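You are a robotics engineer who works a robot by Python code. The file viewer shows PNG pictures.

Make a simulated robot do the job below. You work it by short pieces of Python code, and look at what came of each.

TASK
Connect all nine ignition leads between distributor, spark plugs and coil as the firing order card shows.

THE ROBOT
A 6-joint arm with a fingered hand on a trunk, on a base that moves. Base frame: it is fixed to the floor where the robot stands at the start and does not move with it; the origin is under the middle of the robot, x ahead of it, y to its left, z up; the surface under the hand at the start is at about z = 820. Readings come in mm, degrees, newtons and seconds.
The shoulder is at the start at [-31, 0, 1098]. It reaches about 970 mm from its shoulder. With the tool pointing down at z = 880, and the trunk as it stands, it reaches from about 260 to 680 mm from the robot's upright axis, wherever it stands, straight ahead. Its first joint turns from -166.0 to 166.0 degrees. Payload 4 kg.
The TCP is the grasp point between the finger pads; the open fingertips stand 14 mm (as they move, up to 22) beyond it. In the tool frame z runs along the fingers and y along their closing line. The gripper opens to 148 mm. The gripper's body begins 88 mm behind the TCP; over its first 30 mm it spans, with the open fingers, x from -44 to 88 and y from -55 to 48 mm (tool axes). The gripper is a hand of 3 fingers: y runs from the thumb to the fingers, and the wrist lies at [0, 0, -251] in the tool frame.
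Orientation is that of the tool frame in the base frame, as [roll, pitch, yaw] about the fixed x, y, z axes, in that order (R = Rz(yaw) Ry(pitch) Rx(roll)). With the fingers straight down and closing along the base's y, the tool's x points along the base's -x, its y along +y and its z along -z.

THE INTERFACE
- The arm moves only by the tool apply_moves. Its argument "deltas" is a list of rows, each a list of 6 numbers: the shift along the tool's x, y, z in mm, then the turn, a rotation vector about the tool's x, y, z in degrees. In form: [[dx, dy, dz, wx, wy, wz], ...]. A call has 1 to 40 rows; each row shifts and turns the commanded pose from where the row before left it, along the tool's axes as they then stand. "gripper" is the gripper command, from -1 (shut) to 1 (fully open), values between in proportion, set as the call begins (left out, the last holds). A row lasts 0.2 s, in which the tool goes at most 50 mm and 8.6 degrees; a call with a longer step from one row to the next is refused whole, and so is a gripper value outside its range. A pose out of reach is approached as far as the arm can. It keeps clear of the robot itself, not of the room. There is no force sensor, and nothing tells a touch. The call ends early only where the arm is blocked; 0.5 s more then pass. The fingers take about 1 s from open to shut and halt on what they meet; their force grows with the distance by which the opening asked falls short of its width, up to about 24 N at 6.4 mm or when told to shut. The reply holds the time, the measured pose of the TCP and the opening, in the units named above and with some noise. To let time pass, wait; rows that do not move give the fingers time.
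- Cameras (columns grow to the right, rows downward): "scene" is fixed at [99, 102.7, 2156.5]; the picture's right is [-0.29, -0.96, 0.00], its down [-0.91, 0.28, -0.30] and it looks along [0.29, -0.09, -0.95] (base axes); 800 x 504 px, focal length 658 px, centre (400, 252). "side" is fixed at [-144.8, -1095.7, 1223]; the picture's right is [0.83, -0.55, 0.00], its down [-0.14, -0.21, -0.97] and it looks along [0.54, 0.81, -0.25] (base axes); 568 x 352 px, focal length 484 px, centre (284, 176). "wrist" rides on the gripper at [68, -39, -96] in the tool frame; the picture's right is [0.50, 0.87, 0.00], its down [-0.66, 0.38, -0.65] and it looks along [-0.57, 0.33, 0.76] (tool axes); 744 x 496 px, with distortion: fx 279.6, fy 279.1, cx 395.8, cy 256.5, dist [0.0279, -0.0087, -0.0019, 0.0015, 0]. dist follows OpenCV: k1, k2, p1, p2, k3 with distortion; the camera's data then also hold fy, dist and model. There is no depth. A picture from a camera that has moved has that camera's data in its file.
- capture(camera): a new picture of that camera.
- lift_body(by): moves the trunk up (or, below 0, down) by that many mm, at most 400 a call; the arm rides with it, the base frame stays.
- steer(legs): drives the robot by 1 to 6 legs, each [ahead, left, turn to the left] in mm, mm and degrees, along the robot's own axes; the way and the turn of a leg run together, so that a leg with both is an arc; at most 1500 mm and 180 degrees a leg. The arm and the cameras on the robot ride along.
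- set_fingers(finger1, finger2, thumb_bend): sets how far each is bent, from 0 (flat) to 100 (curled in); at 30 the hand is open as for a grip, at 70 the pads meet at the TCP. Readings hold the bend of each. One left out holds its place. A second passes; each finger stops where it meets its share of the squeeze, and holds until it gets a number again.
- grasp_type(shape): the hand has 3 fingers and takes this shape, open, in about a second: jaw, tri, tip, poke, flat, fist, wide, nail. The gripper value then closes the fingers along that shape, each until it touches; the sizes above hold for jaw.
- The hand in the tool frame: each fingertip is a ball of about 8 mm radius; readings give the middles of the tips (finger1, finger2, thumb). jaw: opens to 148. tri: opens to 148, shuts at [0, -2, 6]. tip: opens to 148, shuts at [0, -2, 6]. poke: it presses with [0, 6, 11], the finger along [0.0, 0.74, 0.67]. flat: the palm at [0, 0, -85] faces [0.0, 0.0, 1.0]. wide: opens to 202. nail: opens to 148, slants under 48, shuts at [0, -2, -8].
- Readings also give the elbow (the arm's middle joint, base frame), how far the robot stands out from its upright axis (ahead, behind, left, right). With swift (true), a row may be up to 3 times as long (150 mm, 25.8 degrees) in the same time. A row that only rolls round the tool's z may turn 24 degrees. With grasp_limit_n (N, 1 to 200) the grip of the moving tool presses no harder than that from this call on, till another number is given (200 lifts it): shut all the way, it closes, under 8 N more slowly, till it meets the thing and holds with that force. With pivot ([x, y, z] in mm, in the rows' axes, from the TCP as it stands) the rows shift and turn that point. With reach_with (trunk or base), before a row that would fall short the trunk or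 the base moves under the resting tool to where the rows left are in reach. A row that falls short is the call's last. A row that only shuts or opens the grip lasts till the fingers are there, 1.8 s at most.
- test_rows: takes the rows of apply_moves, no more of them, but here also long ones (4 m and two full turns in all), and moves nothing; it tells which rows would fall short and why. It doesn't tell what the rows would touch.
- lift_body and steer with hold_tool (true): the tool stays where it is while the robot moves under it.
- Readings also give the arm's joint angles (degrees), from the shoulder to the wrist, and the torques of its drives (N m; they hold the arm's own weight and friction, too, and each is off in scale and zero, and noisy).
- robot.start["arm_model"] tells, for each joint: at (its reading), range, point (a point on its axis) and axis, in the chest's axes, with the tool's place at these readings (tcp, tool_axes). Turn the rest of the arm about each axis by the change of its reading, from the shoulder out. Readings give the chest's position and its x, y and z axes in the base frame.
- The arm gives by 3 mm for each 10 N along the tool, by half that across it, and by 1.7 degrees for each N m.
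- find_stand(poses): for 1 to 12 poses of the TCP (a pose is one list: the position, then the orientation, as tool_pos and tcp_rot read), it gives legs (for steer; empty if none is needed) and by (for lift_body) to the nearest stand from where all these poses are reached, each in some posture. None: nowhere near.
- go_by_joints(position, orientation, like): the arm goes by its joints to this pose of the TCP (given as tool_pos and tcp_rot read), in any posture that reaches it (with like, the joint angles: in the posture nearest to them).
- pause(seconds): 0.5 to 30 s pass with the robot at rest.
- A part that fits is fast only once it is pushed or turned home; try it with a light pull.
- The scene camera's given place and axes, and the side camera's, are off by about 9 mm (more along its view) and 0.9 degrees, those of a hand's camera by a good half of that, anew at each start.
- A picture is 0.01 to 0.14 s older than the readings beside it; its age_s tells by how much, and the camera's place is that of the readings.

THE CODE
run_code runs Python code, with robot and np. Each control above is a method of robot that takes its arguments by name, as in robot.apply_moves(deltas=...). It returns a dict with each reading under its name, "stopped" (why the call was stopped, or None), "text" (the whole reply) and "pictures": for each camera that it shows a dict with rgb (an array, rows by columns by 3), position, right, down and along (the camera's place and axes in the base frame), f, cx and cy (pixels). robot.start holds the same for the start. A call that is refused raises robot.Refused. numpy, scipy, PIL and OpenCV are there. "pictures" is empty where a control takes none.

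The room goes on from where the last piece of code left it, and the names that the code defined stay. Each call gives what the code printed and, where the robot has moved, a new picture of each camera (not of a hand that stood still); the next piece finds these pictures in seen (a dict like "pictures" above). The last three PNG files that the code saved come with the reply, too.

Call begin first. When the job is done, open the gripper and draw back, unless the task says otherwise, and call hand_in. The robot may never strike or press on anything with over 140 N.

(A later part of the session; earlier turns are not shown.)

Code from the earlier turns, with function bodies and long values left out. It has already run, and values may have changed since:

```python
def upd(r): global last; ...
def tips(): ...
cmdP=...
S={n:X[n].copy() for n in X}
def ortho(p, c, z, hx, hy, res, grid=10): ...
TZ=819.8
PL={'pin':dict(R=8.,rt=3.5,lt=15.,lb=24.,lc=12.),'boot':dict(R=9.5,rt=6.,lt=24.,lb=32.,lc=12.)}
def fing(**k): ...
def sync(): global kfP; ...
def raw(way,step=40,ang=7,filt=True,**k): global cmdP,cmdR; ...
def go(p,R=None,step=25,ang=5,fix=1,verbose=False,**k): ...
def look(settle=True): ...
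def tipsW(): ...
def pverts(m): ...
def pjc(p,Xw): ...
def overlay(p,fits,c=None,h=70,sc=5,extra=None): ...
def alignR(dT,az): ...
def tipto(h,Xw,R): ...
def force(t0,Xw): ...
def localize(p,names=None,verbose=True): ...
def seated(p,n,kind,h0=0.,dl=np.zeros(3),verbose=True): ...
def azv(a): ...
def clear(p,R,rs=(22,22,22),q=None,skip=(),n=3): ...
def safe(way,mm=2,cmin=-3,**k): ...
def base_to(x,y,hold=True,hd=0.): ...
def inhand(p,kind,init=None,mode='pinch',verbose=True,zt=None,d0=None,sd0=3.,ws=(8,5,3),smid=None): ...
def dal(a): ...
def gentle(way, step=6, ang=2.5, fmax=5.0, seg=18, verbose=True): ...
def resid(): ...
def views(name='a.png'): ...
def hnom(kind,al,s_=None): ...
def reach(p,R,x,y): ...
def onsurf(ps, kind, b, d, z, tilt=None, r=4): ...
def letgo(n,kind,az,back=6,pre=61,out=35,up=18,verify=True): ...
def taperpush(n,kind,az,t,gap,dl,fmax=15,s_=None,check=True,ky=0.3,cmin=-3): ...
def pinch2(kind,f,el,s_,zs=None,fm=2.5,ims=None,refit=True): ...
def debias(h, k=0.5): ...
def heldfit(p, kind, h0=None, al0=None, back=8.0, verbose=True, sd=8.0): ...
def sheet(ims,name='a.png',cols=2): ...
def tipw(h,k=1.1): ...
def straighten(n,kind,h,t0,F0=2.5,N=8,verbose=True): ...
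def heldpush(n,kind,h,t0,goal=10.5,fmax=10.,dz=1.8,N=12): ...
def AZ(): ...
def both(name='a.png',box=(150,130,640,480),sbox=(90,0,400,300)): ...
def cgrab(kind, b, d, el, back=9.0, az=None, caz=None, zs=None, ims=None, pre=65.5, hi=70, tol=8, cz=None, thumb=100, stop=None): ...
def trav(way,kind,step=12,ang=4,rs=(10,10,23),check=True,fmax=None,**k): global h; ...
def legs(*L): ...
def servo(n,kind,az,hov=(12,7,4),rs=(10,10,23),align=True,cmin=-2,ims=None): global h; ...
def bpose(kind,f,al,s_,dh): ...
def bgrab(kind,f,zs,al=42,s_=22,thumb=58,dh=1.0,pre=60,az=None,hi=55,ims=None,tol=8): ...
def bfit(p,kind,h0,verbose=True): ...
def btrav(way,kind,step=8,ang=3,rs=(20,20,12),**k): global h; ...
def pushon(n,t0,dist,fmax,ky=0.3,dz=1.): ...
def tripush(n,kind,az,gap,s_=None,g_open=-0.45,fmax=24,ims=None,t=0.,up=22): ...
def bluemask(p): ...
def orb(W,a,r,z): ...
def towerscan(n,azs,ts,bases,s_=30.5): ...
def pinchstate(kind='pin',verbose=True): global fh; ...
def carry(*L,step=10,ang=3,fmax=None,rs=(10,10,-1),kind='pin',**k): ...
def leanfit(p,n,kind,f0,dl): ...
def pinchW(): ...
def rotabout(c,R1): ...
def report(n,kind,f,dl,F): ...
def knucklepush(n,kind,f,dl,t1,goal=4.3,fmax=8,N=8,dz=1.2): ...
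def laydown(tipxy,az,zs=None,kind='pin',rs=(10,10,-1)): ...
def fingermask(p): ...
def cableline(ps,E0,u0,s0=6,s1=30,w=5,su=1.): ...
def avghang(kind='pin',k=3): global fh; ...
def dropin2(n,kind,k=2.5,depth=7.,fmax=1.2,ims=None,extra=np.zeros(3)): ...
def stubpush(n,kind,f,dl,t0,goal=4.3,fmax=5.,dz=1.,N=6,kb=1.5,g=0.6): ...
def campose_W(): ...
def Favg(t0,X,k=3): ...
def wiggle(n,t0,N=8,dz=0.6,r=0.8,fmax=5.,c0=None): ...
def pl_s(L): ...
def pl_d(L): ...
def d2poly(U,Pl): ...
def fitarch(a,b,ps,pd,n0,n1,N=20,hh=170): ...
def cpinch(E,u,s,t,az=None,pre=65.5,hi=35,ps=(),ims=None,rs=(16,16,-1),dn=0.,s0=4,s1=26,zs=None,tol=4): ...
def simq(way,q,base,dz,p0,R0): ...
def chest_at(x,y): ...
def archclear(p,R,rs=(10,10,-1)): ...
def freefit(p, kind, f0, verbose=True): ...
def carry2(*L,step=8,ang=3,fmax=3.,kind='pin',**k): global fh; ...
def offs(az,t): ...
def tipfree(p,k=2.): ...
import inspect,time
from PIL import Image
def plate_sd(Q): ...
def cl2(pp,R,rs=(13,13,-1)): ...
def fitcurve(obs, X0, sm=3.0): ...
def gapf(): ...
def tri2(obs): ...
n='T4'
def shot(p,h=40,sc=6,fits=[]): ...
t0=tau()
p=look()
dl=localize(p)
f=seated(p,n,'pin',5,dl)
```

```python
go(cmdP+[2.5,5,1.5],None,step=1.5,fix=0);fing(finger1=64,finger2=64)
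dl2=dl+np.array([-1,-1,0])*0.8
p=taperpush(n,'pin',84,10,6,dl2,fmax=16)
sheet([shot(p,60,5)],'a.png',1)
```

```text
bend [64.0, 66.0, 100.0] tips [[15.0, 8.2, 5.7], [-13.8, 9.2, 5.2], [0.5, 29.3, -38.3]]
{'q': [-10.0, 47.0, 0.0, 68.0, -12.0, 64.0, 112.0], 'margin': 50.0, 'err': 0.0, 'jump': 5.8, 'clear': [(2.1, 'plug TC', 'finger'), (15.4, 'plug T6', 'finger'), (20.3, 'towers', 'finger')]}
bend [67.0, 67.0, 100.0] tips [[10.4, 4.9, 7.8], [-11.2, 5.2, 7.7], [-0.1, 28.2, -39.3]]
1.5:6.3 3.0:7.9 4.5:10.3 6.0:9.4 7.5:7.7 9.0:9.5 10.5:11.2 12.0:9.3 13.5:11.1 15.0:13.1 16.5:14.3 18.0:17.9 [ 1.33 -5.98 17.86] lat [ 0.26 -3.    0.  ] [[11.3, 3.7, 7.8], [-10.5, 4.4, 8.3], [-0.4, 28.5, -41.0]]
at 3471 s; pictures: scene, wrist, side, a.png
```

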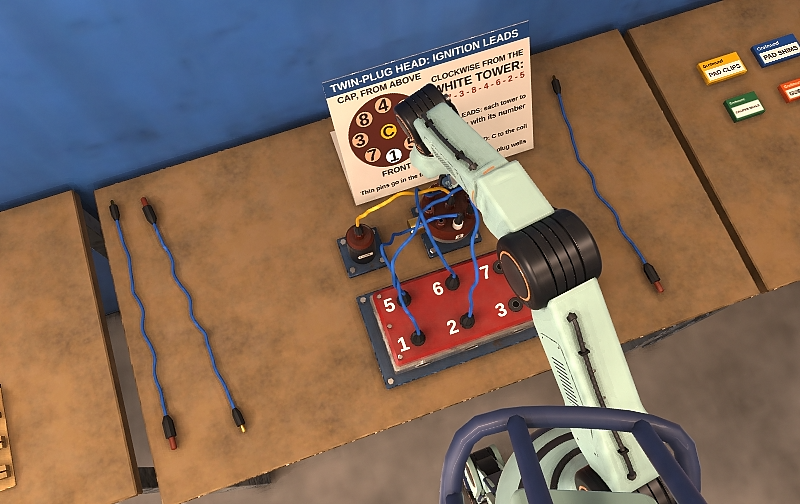

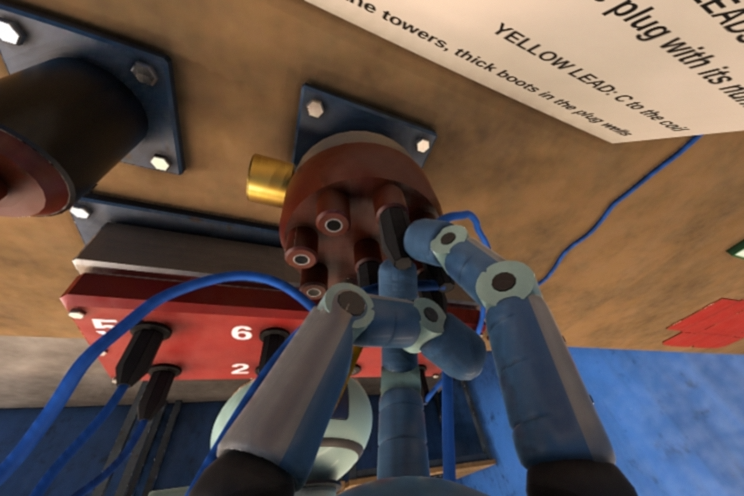

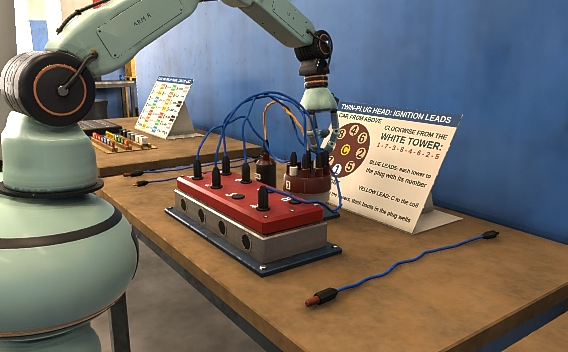

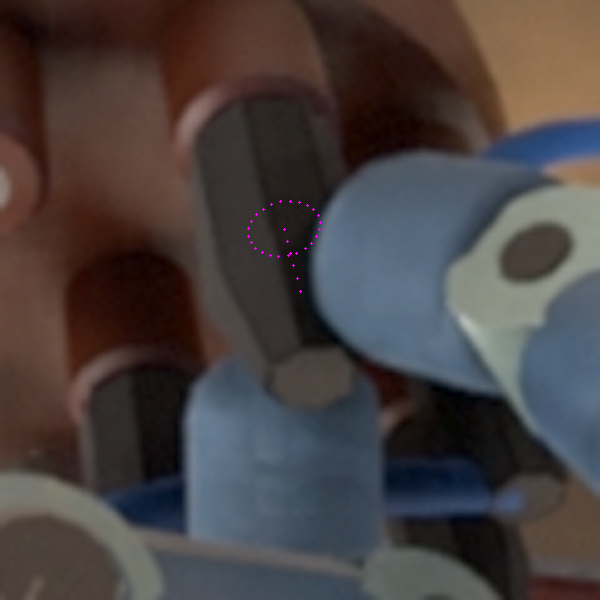

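```python
ok,im=letgo(n,'pin',84,back=8,pre=63,out=35,up=22)
a,b=views('b.png');Image.fromarray(im).save('a.png')
```

```text
bend [63.0, 64.0, 100.0] tips [[18.6, 9.9, 6.1], [-16.7, 10.2, 5.5], [-0.4, 28.0, -38.4]]
felt [1.4, 1.1, 1.0, 0.9]
T4 gap -1.2 dir [ 0.05  0.01 -1.  ] 32 108
at 3479 s; pictures: scene, wrist, side, b.png, a.png
```

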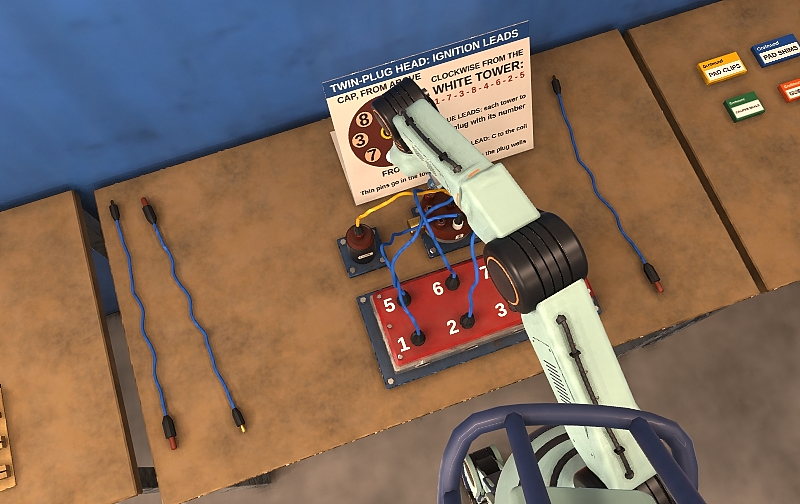

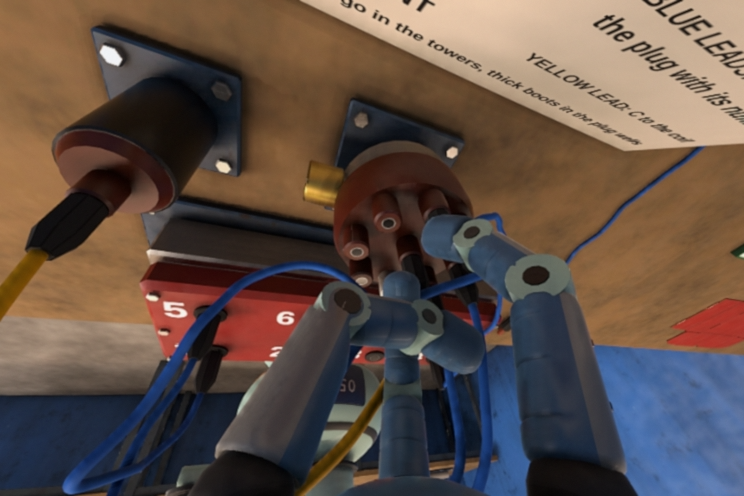

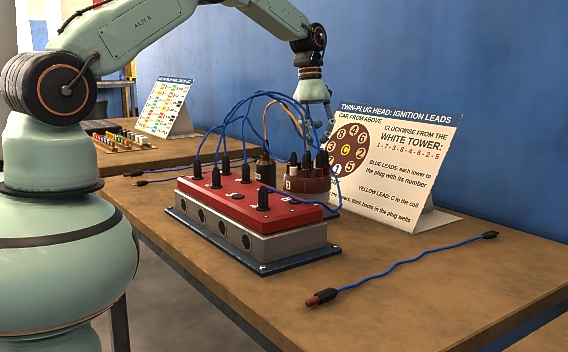

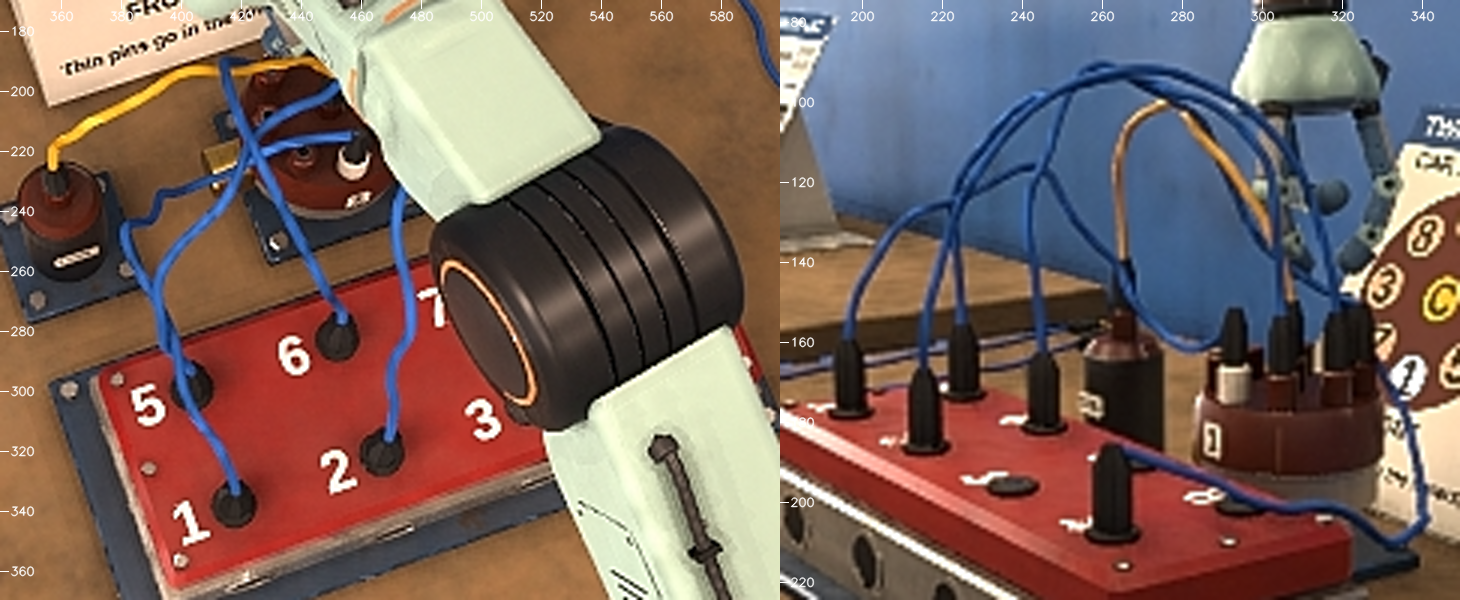

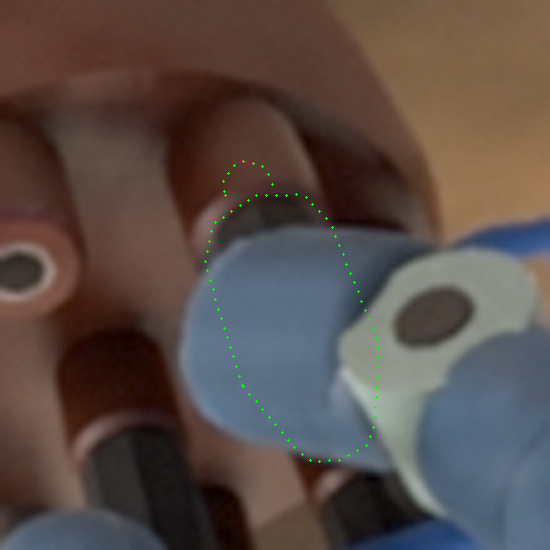

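```python
way=legs((np.array([630.,-105,1022]),84,8),(np.array([650.,-135,1010]),70,8));print(safe(way,rs=(18,18,-1)))
print(gentle(way,step=5,seg=15,fmax=3.5));go(cmdP,None,fix=1)
p=look();dl=localize(p);f=seated(p,n,'pin',0,dl);f6=seated(p,'T6','pin',0,dl)
sheet([overlay(p,[],c=pjc(p,S[n][None])[0],h=70,sc=4),overlay(p,[f,f6],c=pjc(p,S[n][None])[0],h=70,sc=4)]);a,b=views('b.png')
```

```text
{'q': [-8.0, 58.0, 0.0, 42.0, -8.0, 79.0, 120.0], 'margin': 35.7, 'err': 0.0, 'jump': 10.1, 'clear': [(16.6, 'plug T4', 'finger'), (35.4, 'plug T6', 'finger'), (38.8, 'card', 'cam')]}
felt [0.3, 0.4, 0.7, 0.4, 0.4, 0.3]
True
rings [] -> true minus believed [0. 0. 0.]
T4 gap -0.3 dir [ 0.02 -0.07 -1.  ] 46 98
T6 gap 0.4 dir [ 0.01 -0.01 -1.  ] 35 95
at 3486 s; pictures: scene, wrist, side, a.png, b.png
```

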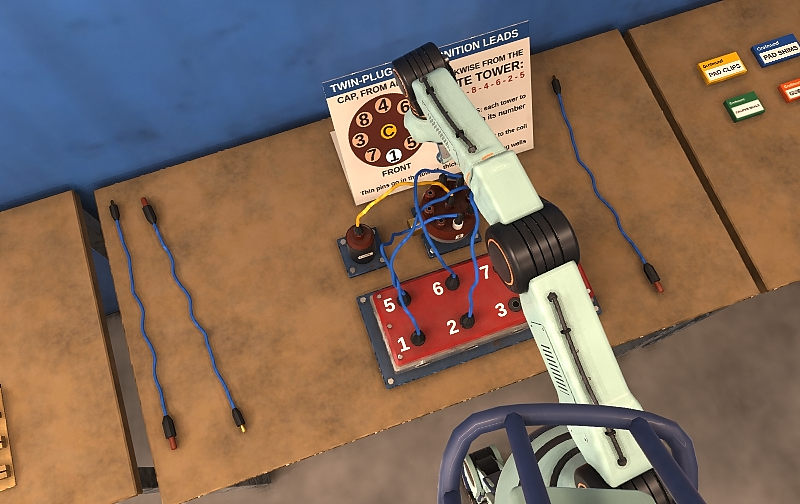

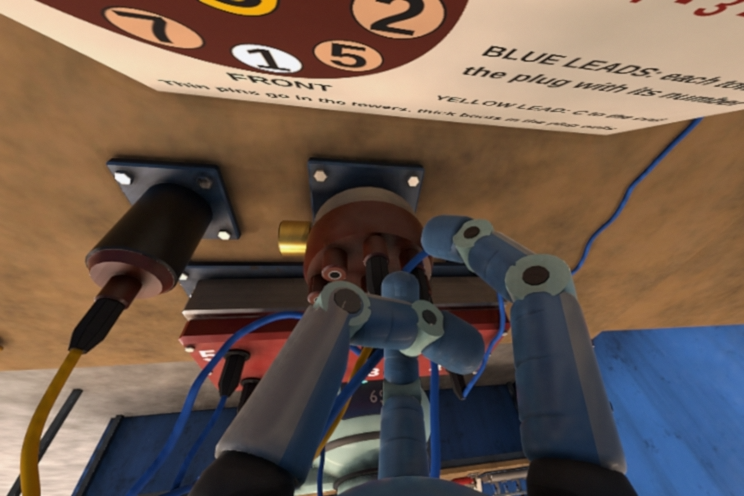

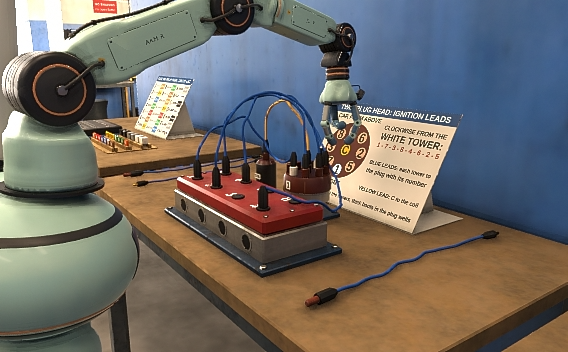

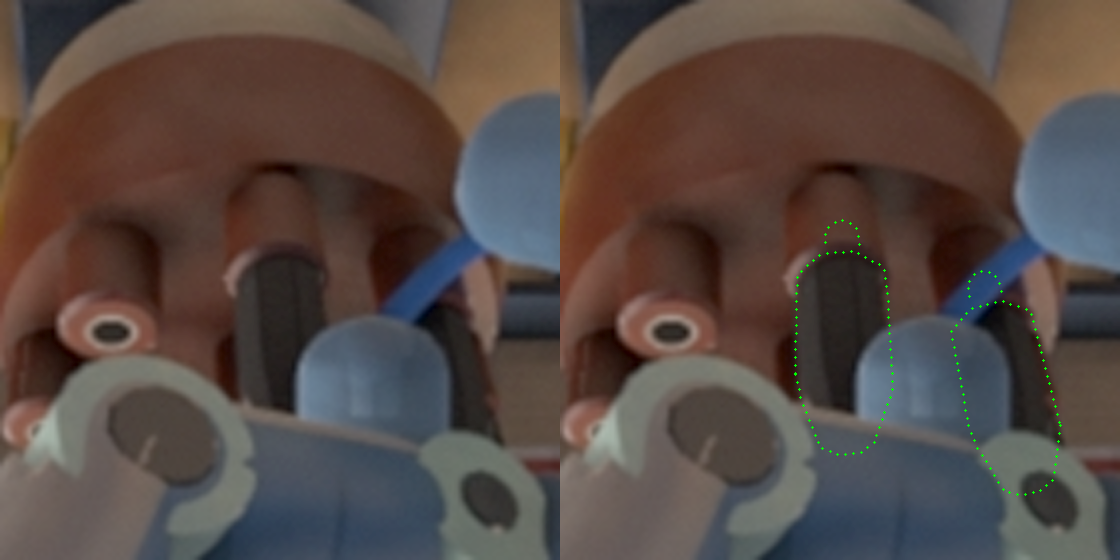

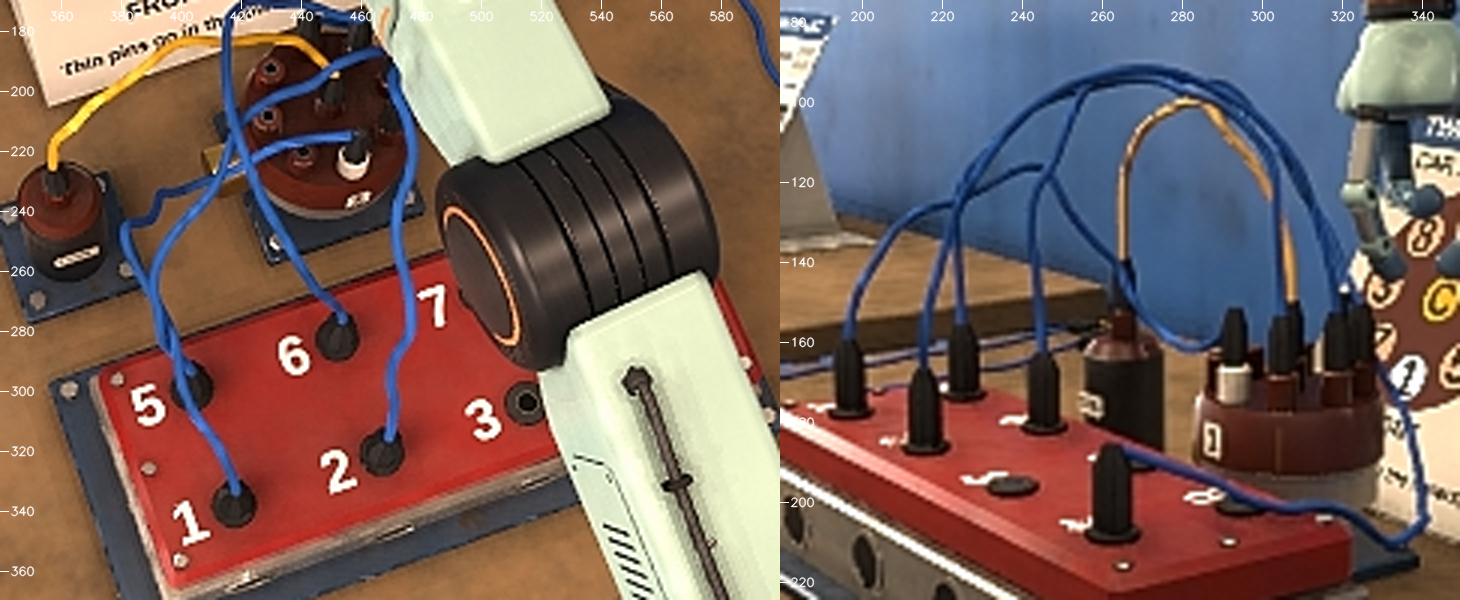

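```python
way=legs((np.array([655.,-150,1060]),70,4),(np.array([640.,-260,1060]),80,0),(np.array([520.,-400,1050]),110,0));print(safe(way,rs=(18,18,-1)))
print(gentle(way,step=10,ang=4,seg=30,fmax=3.5))
p=look()
```

```text
{'q': [21.0, 34.0, 0.0, 82.0, 2.0, 60.0, 49.0], 'margin': 32.3, 'err': 0.0, 'jump': 5.3, 'clear': [(37.5, 'plug T4', 'finger'), (48.7, 'plug T6', 'finger'), (53.0, 'card', 'cam')]}
felt [0.4, 0.4, 0.7, 0.6, 0.6, 0.6, 0.6, 0.7, 0.6, 0.6, 0.5, 0.5, 0.7]
True
at 3499 s; pictures: scene, wrist, side
```

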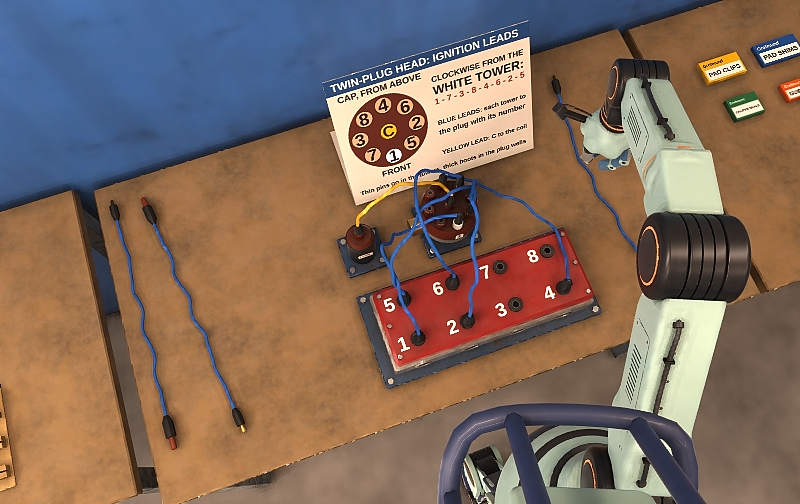

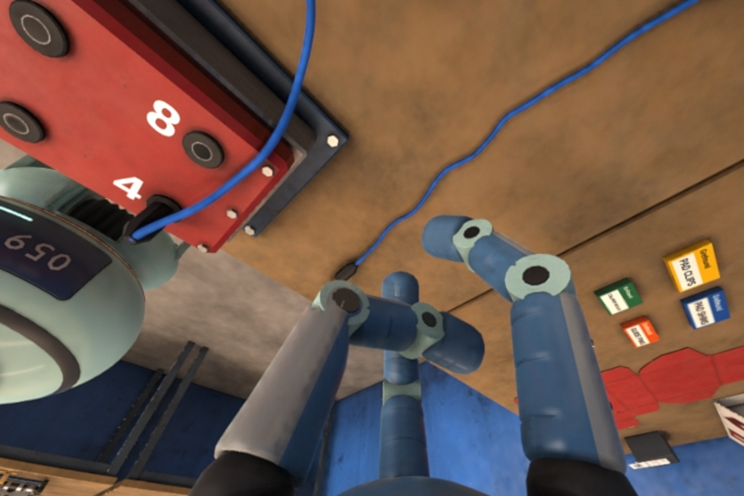

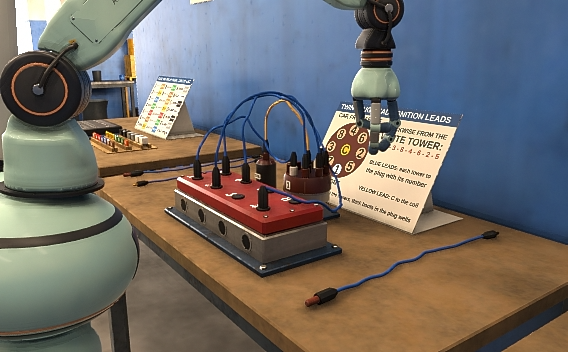

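```python
hb=hnom('boot',40)
for az in (190,205,220,235,250,265,280,295):
    R=alignR(hb['d'],az);pp=tipto(hb,S['w7']-[0,0,20],R)
    print(az,clear(pp,R,(20,20,12),None,(),2),archclear(pp,R,(20,20,12))[:2],archclear(pp+[0,0,60],R,(20,20,12))[:1],[(x,y,(reach(pp,R,x,y) or [-1])[0]) for x,y in ((-15,-200),(-100,-200),(-100,-300),(-100,-100),(-15,-400),(-15,0))])
fb=dict(b=np.array([301.,-518,TZ+9]),d=azv(190))
pp,Rp=bpose('boot',fb,42,22,1)
for x in (-15,-100,-180):
    print(x,[(y,reach(pp,Rp,x,y)) for y in (-100,-200,-300,-400)])
```

```text
190 [(7.2, 'head', 'finger'), (32.9, 'plug w2', 'cam')] [(36, '2', 'cam'), (56, '6', 'f1')] [(43, '2', 'f1')] [(-15, -200, -3), (-100, -200, 12), (-100, -300, 13), (-100, -100, 16), (-15, -400, 6), (-15, 0, 11)]
205 [(7.2, 'head', 'finger'), (40.0, 'plug w4', 'finger')] [(63, '6', 'f1'), (65, '2', 'f1')] [(49, '2', 'f1')] [(-15, -200, 1), (-100, -200, 15), (-100, -300, 14), (-100, -100, 21), (-15, -400, 4), (-15, 0, 19)]
220 [(7.2, 'head', 'finger'), (20.6, 'plug w4', 'finger')] [(70, '2', 'f1'), (70, '6', 'f1')] [(57, '2', 'f1')] [(-15, -200, 7), (-100, -200, 21), (-100, -300, 17), (-100, -100, 29), (-15, -400, 6), (-15, 0, 25)]
235 [(7.2, 'head', 'finger'), (13.6, 'plug w4', 'finger')] [(78, '6', 'f1'), (80, '2', 'f1')] [(68, '2', 'f1')] [(-15, -200, 14), (-100, -200, 29), (-100, -300, 25), (-100, -100, 34), (-15, -400, 8), (-15, 0, 27)]
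250 [(7.2, 'head', 'finger'), (19.9, 'plug w4', 'cam')] [(86, '6', 'f1'), (87, '5', 'f2')] [(80, '2', 'f1')] [(-15, -200, 20), (-100, -200, 33), (-100, -300, 33), (-100, -100, 34), (-15, -400, 17), (-15, 0, 26)]
265 [(-1.6, 'plug w4', 'cam'), (7.2, 'head', 'finger')] [(76, '5', 'f2'), (86, '1', 'f2')] [(75, '5', 'f2')] [(-15, -200, 22), (-100, -200, 33), (-100, -300, 35), (-100, -100, 32), (-15, -400, 25), (-15, 0, 23)]
280 [(7.2, 'head', 'finger'), (8.4, 'plug w4', 'cam')] [(66, '5', 'f2'), (75, '1', 'f2')] [(65, '5', 'f2')] [(-15, -200, 21), (-100, -200, 31), (-100, -300, 34), (-100, -100, 28), (-15, -400, 29), (-15, 0, 18)]
295 [(7.2, 'head', 'finger'), (37.8, 'plug w4', 'cam')] [(60, '5', 'f2'), (65, '1', 'f2')] [(59, '5', 'f2')] [(-15, -200, 19), (-100, -200, 27), (-100, -300, 31), (-100, -100, 23), (-15, -400, 29), (-15, 0, 12)]
-15 [(-100, (30, [36.0, 74.0, 0.0, 56.0, -30.0, 85.0, -33.0])), (-200, (37, [28.0, 66.0, 0.0, 74.0, -26.0, 78.0, -23.0])), (-300, (40, [19.0, 61.0, 0.0, 85.0, -21.0, 75.0, -15.0])), (-400, (42, [9.0, 59.0, 0.0, 91.0, -14.0, 73.0, -9.0]))]
-100 [(-100, None), (-200, (20, [25.0, 78.0, 0.0, 45.0, -24.0, 95.0, -28.0])), (-300, (26, [17.0, 71.0, 0.0, 61.0, -18.0, 89.0, -19.0])), (-400, (28, [8.0, 68.0, 0.0, 68.0, -13.0, 87.0, -12.0]))]
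-180 [(-100, None), (-200, None), (-300, None), (-400, (6, [7.0, 85.0, 0.0, 28.0, -13.0, 109.0, -16.0]))]
at 3499 s; pictures: none, as the robot has not moved
```

```python
base_to(-70,-300)
way=legs((np.array([380.,-500,980]),160,-5),(np.array([335.,-512,910]),188,-30));print(safe(way,rs=(18,18,-1)))
for w in way: go(*w,step=15,ang=5,fix=0)
fing(finger1=50,finger2=50);fing(thumb_bend=58);fing(finger1=60,finger2=60,thumb_bend=58)
go(cmdP,None,fix=1);pA=look()
Image.fromarray(ortho(pA,(320,-518),TZ+9,70,70,0.2)).save('a.png')
```

```text
base [-75.0, -302.4, -0.1] None []
{'q': [20.0, 49.0, 0.0, 87.0, -13.0, 68.0, -20.0], 'margin': 47.2, 'err': 0.0, 'jump': 8.4, 'clear': [(72.5, 'table', 'finger'), (100.6, 'head', 'finger'), (113.1, 'plug w4', 'cam')]}
bend [50.0, 50.0, 99.0] tips [[38.1, 22.3, 7.1], [-38.0, 21.9, 6.4], [0.1, 28.5, -38.1]]
bend [50.0, 50.0, 63.0] tips [[39.0, 21.7, 6.0], [-38.6, 21.5, 6.2], [-0.5, -10.1, -3.9]]
bend [60.0, 60.0, 57.0] tips [[23.1, 12.7, 5.2], [-22.9, 12.4, 6.4], [0.2, -31.7, 6.2]]
at 3513 s; pictures: scene, wrist, side, a.png
```

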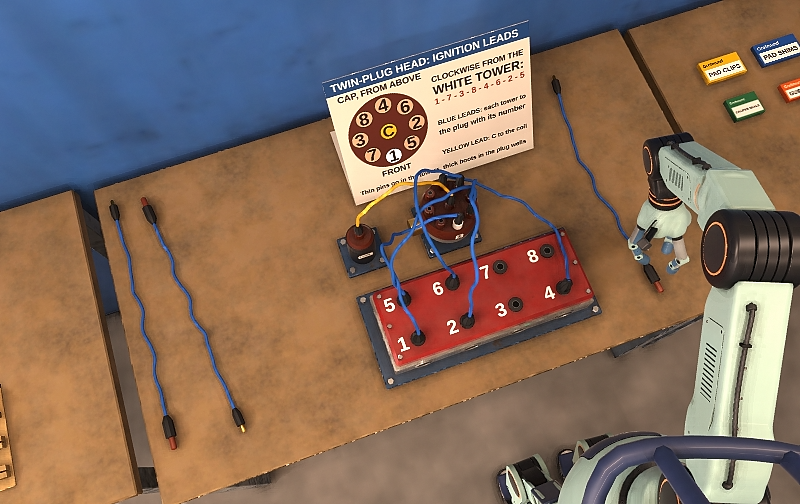

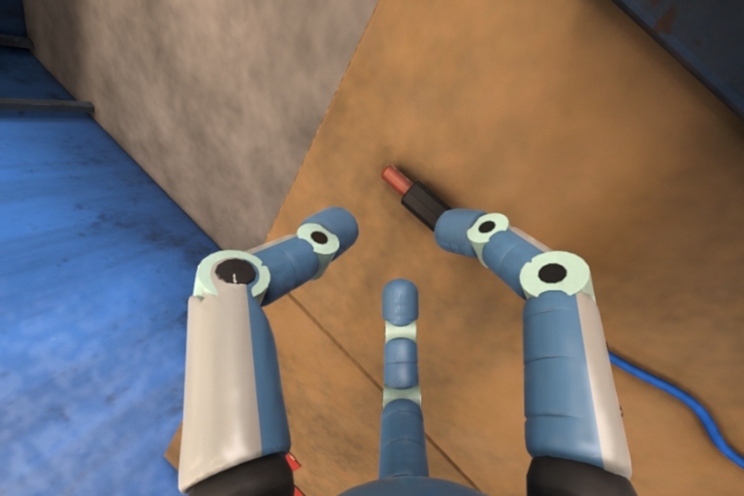

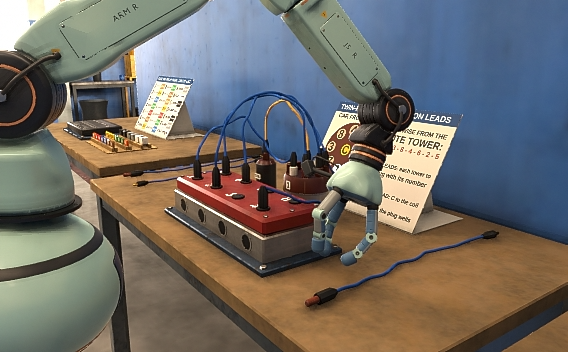

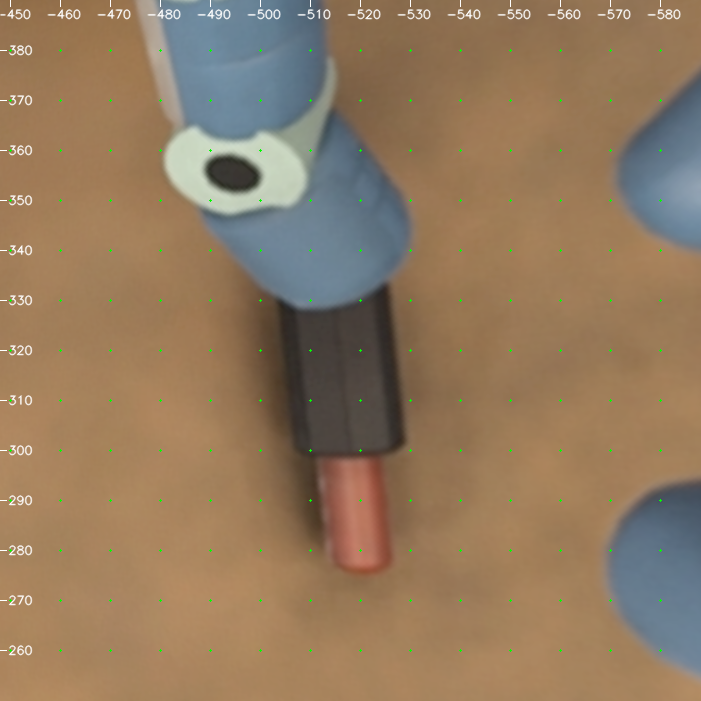

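```python
f=onsurf(pA,'boot',[300,-518,TZ+9],azv(186),TZ,0,r=3)
ims=[]
g=bgrab('boot',f,TZ,ims=ims)
go(cmdP+[0,0,4],None,step=1.5,fix=0);fing(thumb_bend=68);go(cmdP+[0,0,30],None,step=4,fix=0)
p=look();h=inhand(p,'boot',mode='two',d0=dal(40),sd0=10);ims.append(overlay(h['q'],h,c=(410,255),h=70,sc=4));sheet(ims)
```

```text
fit [ 300.12 -517.26  829.61] [-1.   -0.1   0.02] az -174.5 tilt 1.0 roll 3 126 162 0.14
bend [60.0, 60.0, 57.0] tips [[23.1, 12.7, 5.2], [-22.9, 12.4, 6.4], [0.2, -31.7, 6.2]]
{'q': [18.0, 67.0, 0.0, 69.0, -17.0, 85.0, -16.0], 'margin': 27.0, 'err': 0.0, 'jump': 6.9, 'clear': [(3.3, 'table', 'finger'), (59.0, 'head', 'cam'), (103.6, 'plug w4', 'cam')]}
fit [ 300.28 -517.42  828.71] [-0.99 -0.1   0.01] az -174.1 tilt 0.4 roll 1 151 198 0.16
down True [0.3  0.28 2.06] left 0.0
bend [63.0, 63.0, 57.0] tips [[15.8, 9.4, 6.6], [-15.6, 10.7, 7.0], [0.2, -31.7, 6.2]]
gap 31.4 height [ 9.9   8.67 40.72]
bend [63.0, 63.0, 68.0] tips [[17.2, 9.7, 6.7], [-16.3, 11.5, 7.2], [-0.7, -11.3, 5.5]]
in hand: tip [ -2.94 -21.28  42.09] al 42.6 yaw -2.9 s 23.9 off [ 1.4 -0.1  0. ] n 144 209 rms 0.24 tipd [18.5, 15.7, 17.4] | W [ 274.8  -522.41  862.67] [-0.99 -0.15  0.01]
at 3529 s; pictures: scene, wrist, side, a.png
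```

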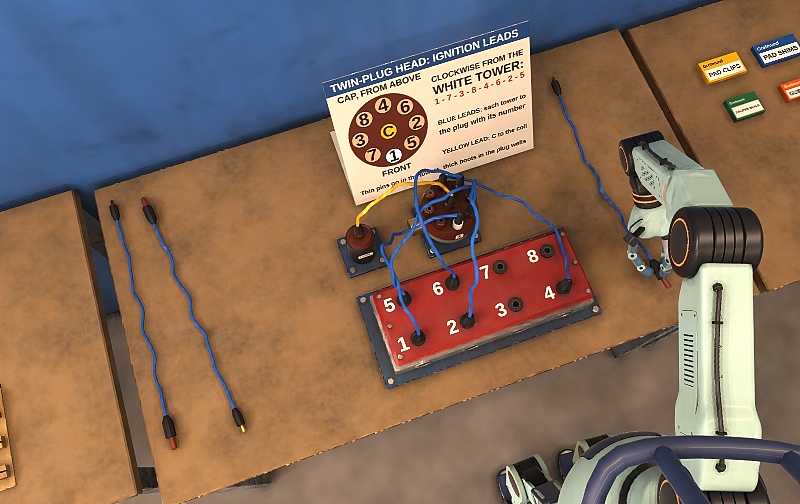

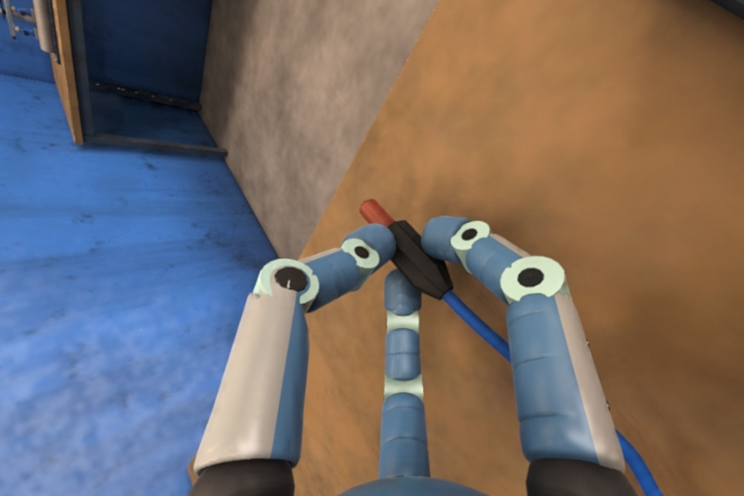

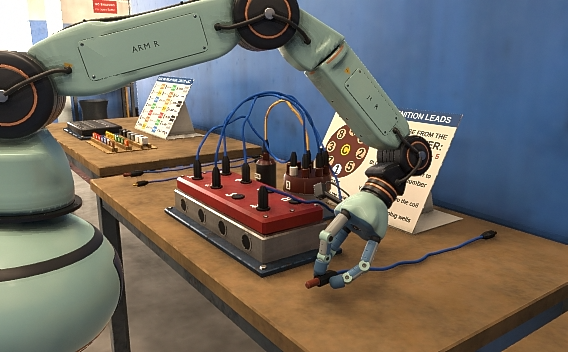

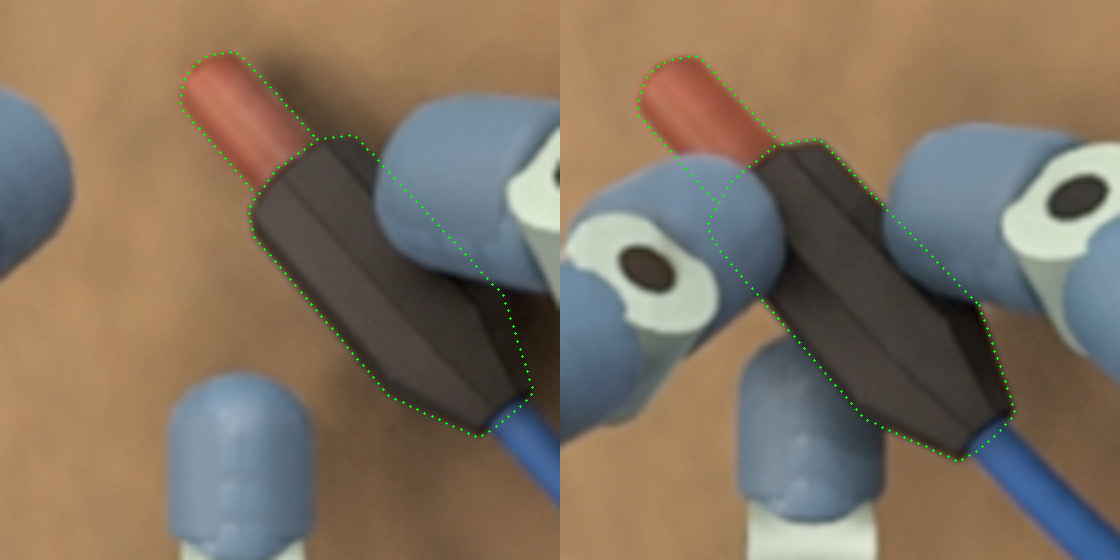

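```python
ok=btrav(legs((np.array([285.,-505,970]),188,-46),(np.array([270.,-470,1080]),195,-35)),'boot');print(ok)
```

```text
{'q': [16.0, 25.0, 0.0, 100.0, -16.0, 82.0, -24.0], 'margin': 29.2, 'err': 0.0, 'jump': 4.5, 'clear': [(54.8, 'table', 'finger'), (85.3, 'head', 'cam'), (105.7, 'plug w4', 'cam')]}
in hand: tip [ -0.03 -27.2   34.47] al 61.7 yaw 0.7 s 23.2 off [-0.  -3.  -5.5] n 147 218 rms 0.22 tipd [17.1, 16.7, 17.9] | W [ 241.68 -510.06  965.26] [-0.94 -0.12  0.31]
in hand: tip [ -2.13 -23.28  22.23] al 66.0 yaw -3.6 s 14.2 off [-0.1 -0.2 -0.6] n 25 230 rms 0.14 tipd [13.8, 14.0, 10.4] | W [ 238.5  -481.64 1075.18] [-0.93 -0.31  0.18]
lost fit
False
at 3536 s; pictures: scene, wrist, side
```

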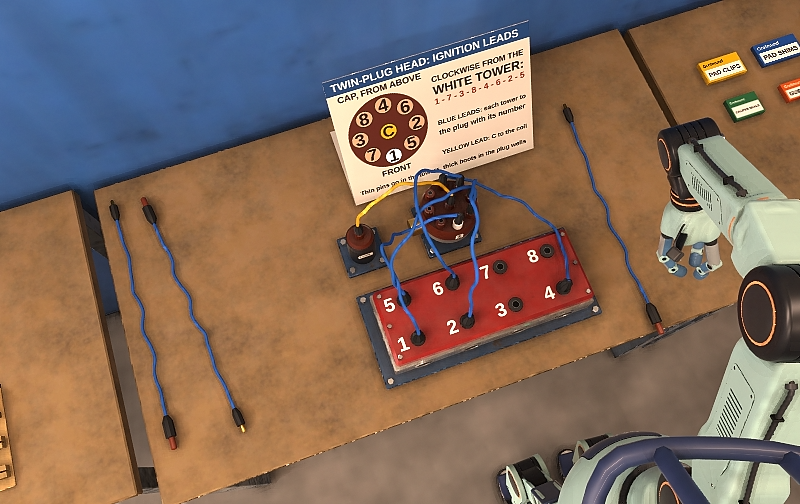

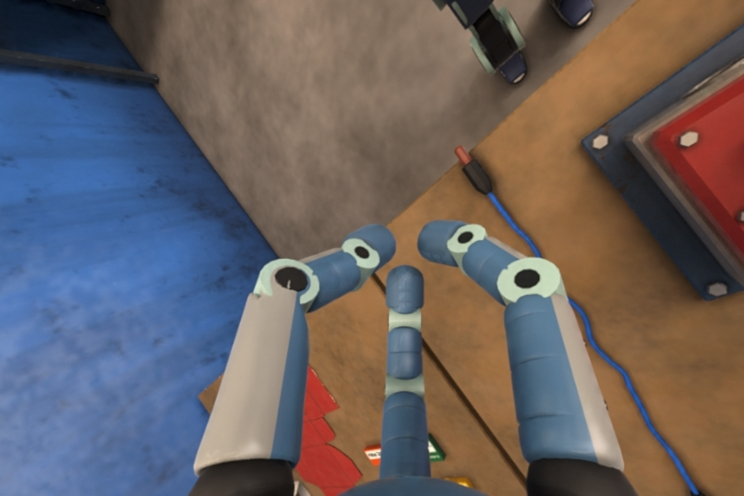

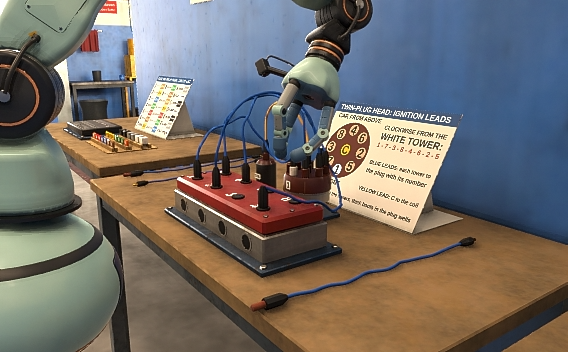

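```python
fing(finger1=58,finger2=58,thumb_bend=56)
way=legs((np.array([240.,-485,900]),188,-25));print(safe(way,rs=(26,26,31)))
for w in way: go(*w,step=12,ang=5,fix=0)
go(cmdP,None,fix=1);pA=look()
Image.fromarray(ortho(pA,(230,-470),TZ+9,70,70,0.2)).save('a.png')
```

```text
bend [57.0, 57.0, 56.0] tips [[28.1, 16.7, 5.7], [-28.1, 15.4, 6.5], [0.1, -33.6, 5.3]]
{'q': [22.0, 38.0, 0.0, 113.0, -14.0, 48.0, -18.0], 'margin': 33.7, 'err': 0.0, 'jump': 3.9, 'clear': [(61.3, 'table', 'finger'), (69.6, 'head', 'finger'), (120.5, 'plug w4', 'finger')]}
at 3541 s; pictures: scene, wrist, side, a.png
```

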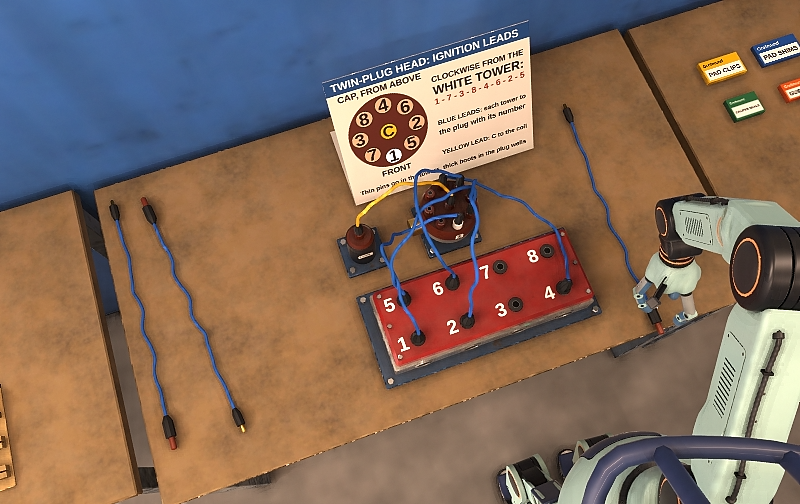

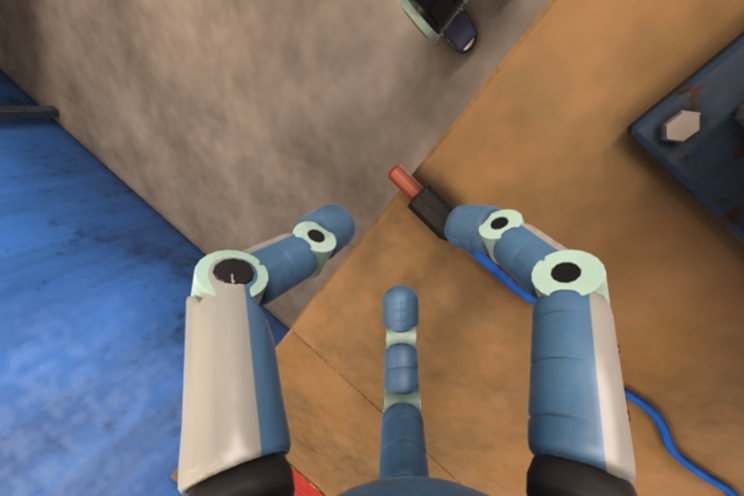

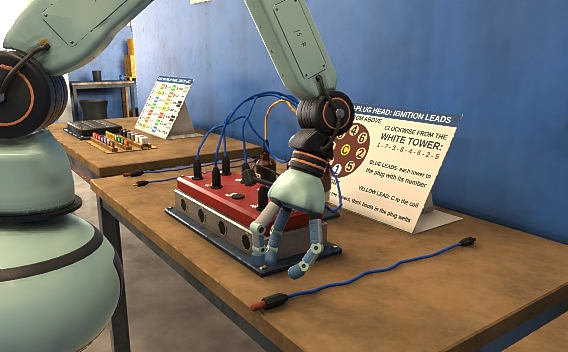

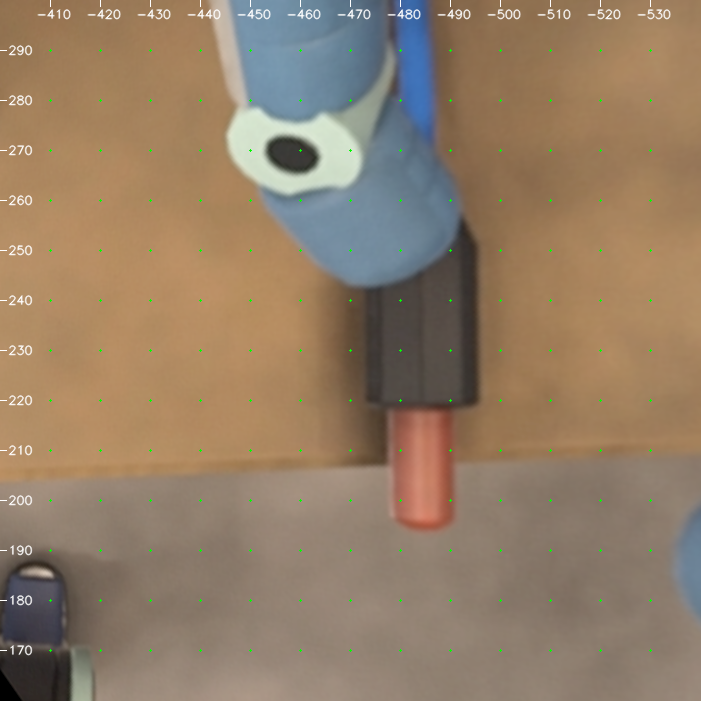

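```python
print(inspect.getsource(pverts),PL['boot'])
f=onsurf(pA,'boot',[219,-484,TZ+9],azv(180),TZ,0,r=3)
ims=[]
g=bgrab('boot',f,TZ,ims=ims,dh=0.7)
def tipsavg(k=3):
    out=[]
    for i in range(k): upd(robot.apply_moves(deltas=[[0]*6]));out.append(tips())
    T=np.mean(out,0);return round(float(np.linalg.norm(T[0]-T[1])),1),T.round(1).tolist()
go(cmdP+[6,0,4],None,step=1.5,fix=0);print(tipsavg());p=look();h=inhand(p,'boot',mode='two',d0=dal(40),sd0=10);ims.append(overlay(h['q'],h,c=(410,255),h=70,sc=4));sheet(ims)
```

```text
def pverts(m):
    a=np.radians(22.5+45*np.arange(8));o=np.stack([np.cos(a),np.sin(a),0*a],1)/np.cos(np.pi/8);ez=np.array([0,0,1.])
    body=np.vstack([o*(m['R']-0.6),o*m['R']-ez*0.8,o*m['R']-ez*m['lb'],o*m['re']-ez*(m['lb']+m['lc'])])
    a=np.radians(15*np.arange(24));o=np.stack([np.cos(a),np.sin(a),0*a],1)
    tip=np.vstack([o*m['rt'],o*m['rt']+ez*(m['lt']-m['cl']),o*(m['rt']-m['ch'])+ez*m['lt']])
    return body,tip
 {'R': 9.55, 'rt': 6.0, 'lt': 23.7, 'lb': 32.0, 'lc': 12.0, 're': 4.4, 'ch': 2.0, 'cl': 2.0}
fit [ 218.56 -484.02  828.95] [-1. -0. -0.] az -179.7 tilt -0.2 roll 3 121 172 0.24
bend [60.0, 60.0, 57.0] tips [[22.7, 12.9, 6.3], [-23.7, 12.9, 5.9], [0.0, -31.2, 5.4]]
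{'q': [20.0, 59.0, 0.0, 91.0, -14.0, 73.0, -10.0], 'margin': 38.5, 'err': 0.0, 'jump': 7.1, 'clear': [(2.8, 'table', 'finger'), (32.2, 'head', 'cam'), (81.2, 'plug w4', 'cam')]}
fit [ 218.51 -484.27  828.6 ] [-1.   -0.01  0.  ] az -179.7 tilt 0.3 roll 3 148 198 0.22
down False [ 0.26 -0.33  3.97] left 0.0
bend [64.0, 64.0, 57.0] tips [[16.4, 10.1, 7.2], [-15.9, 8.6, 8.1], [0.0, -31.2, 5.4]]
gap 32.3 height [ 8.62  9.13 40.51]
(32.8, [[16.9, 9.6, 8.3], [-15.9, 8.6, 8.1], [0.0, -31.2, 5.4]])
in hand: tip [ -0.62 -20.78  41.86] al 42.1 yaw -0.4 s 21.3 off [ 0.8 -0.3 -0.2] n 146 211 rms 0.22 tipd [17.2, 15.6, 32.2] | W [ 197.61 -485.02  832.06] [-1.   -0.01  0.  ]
at 3558 s; pictures: scene, wrist, side, a.png
```

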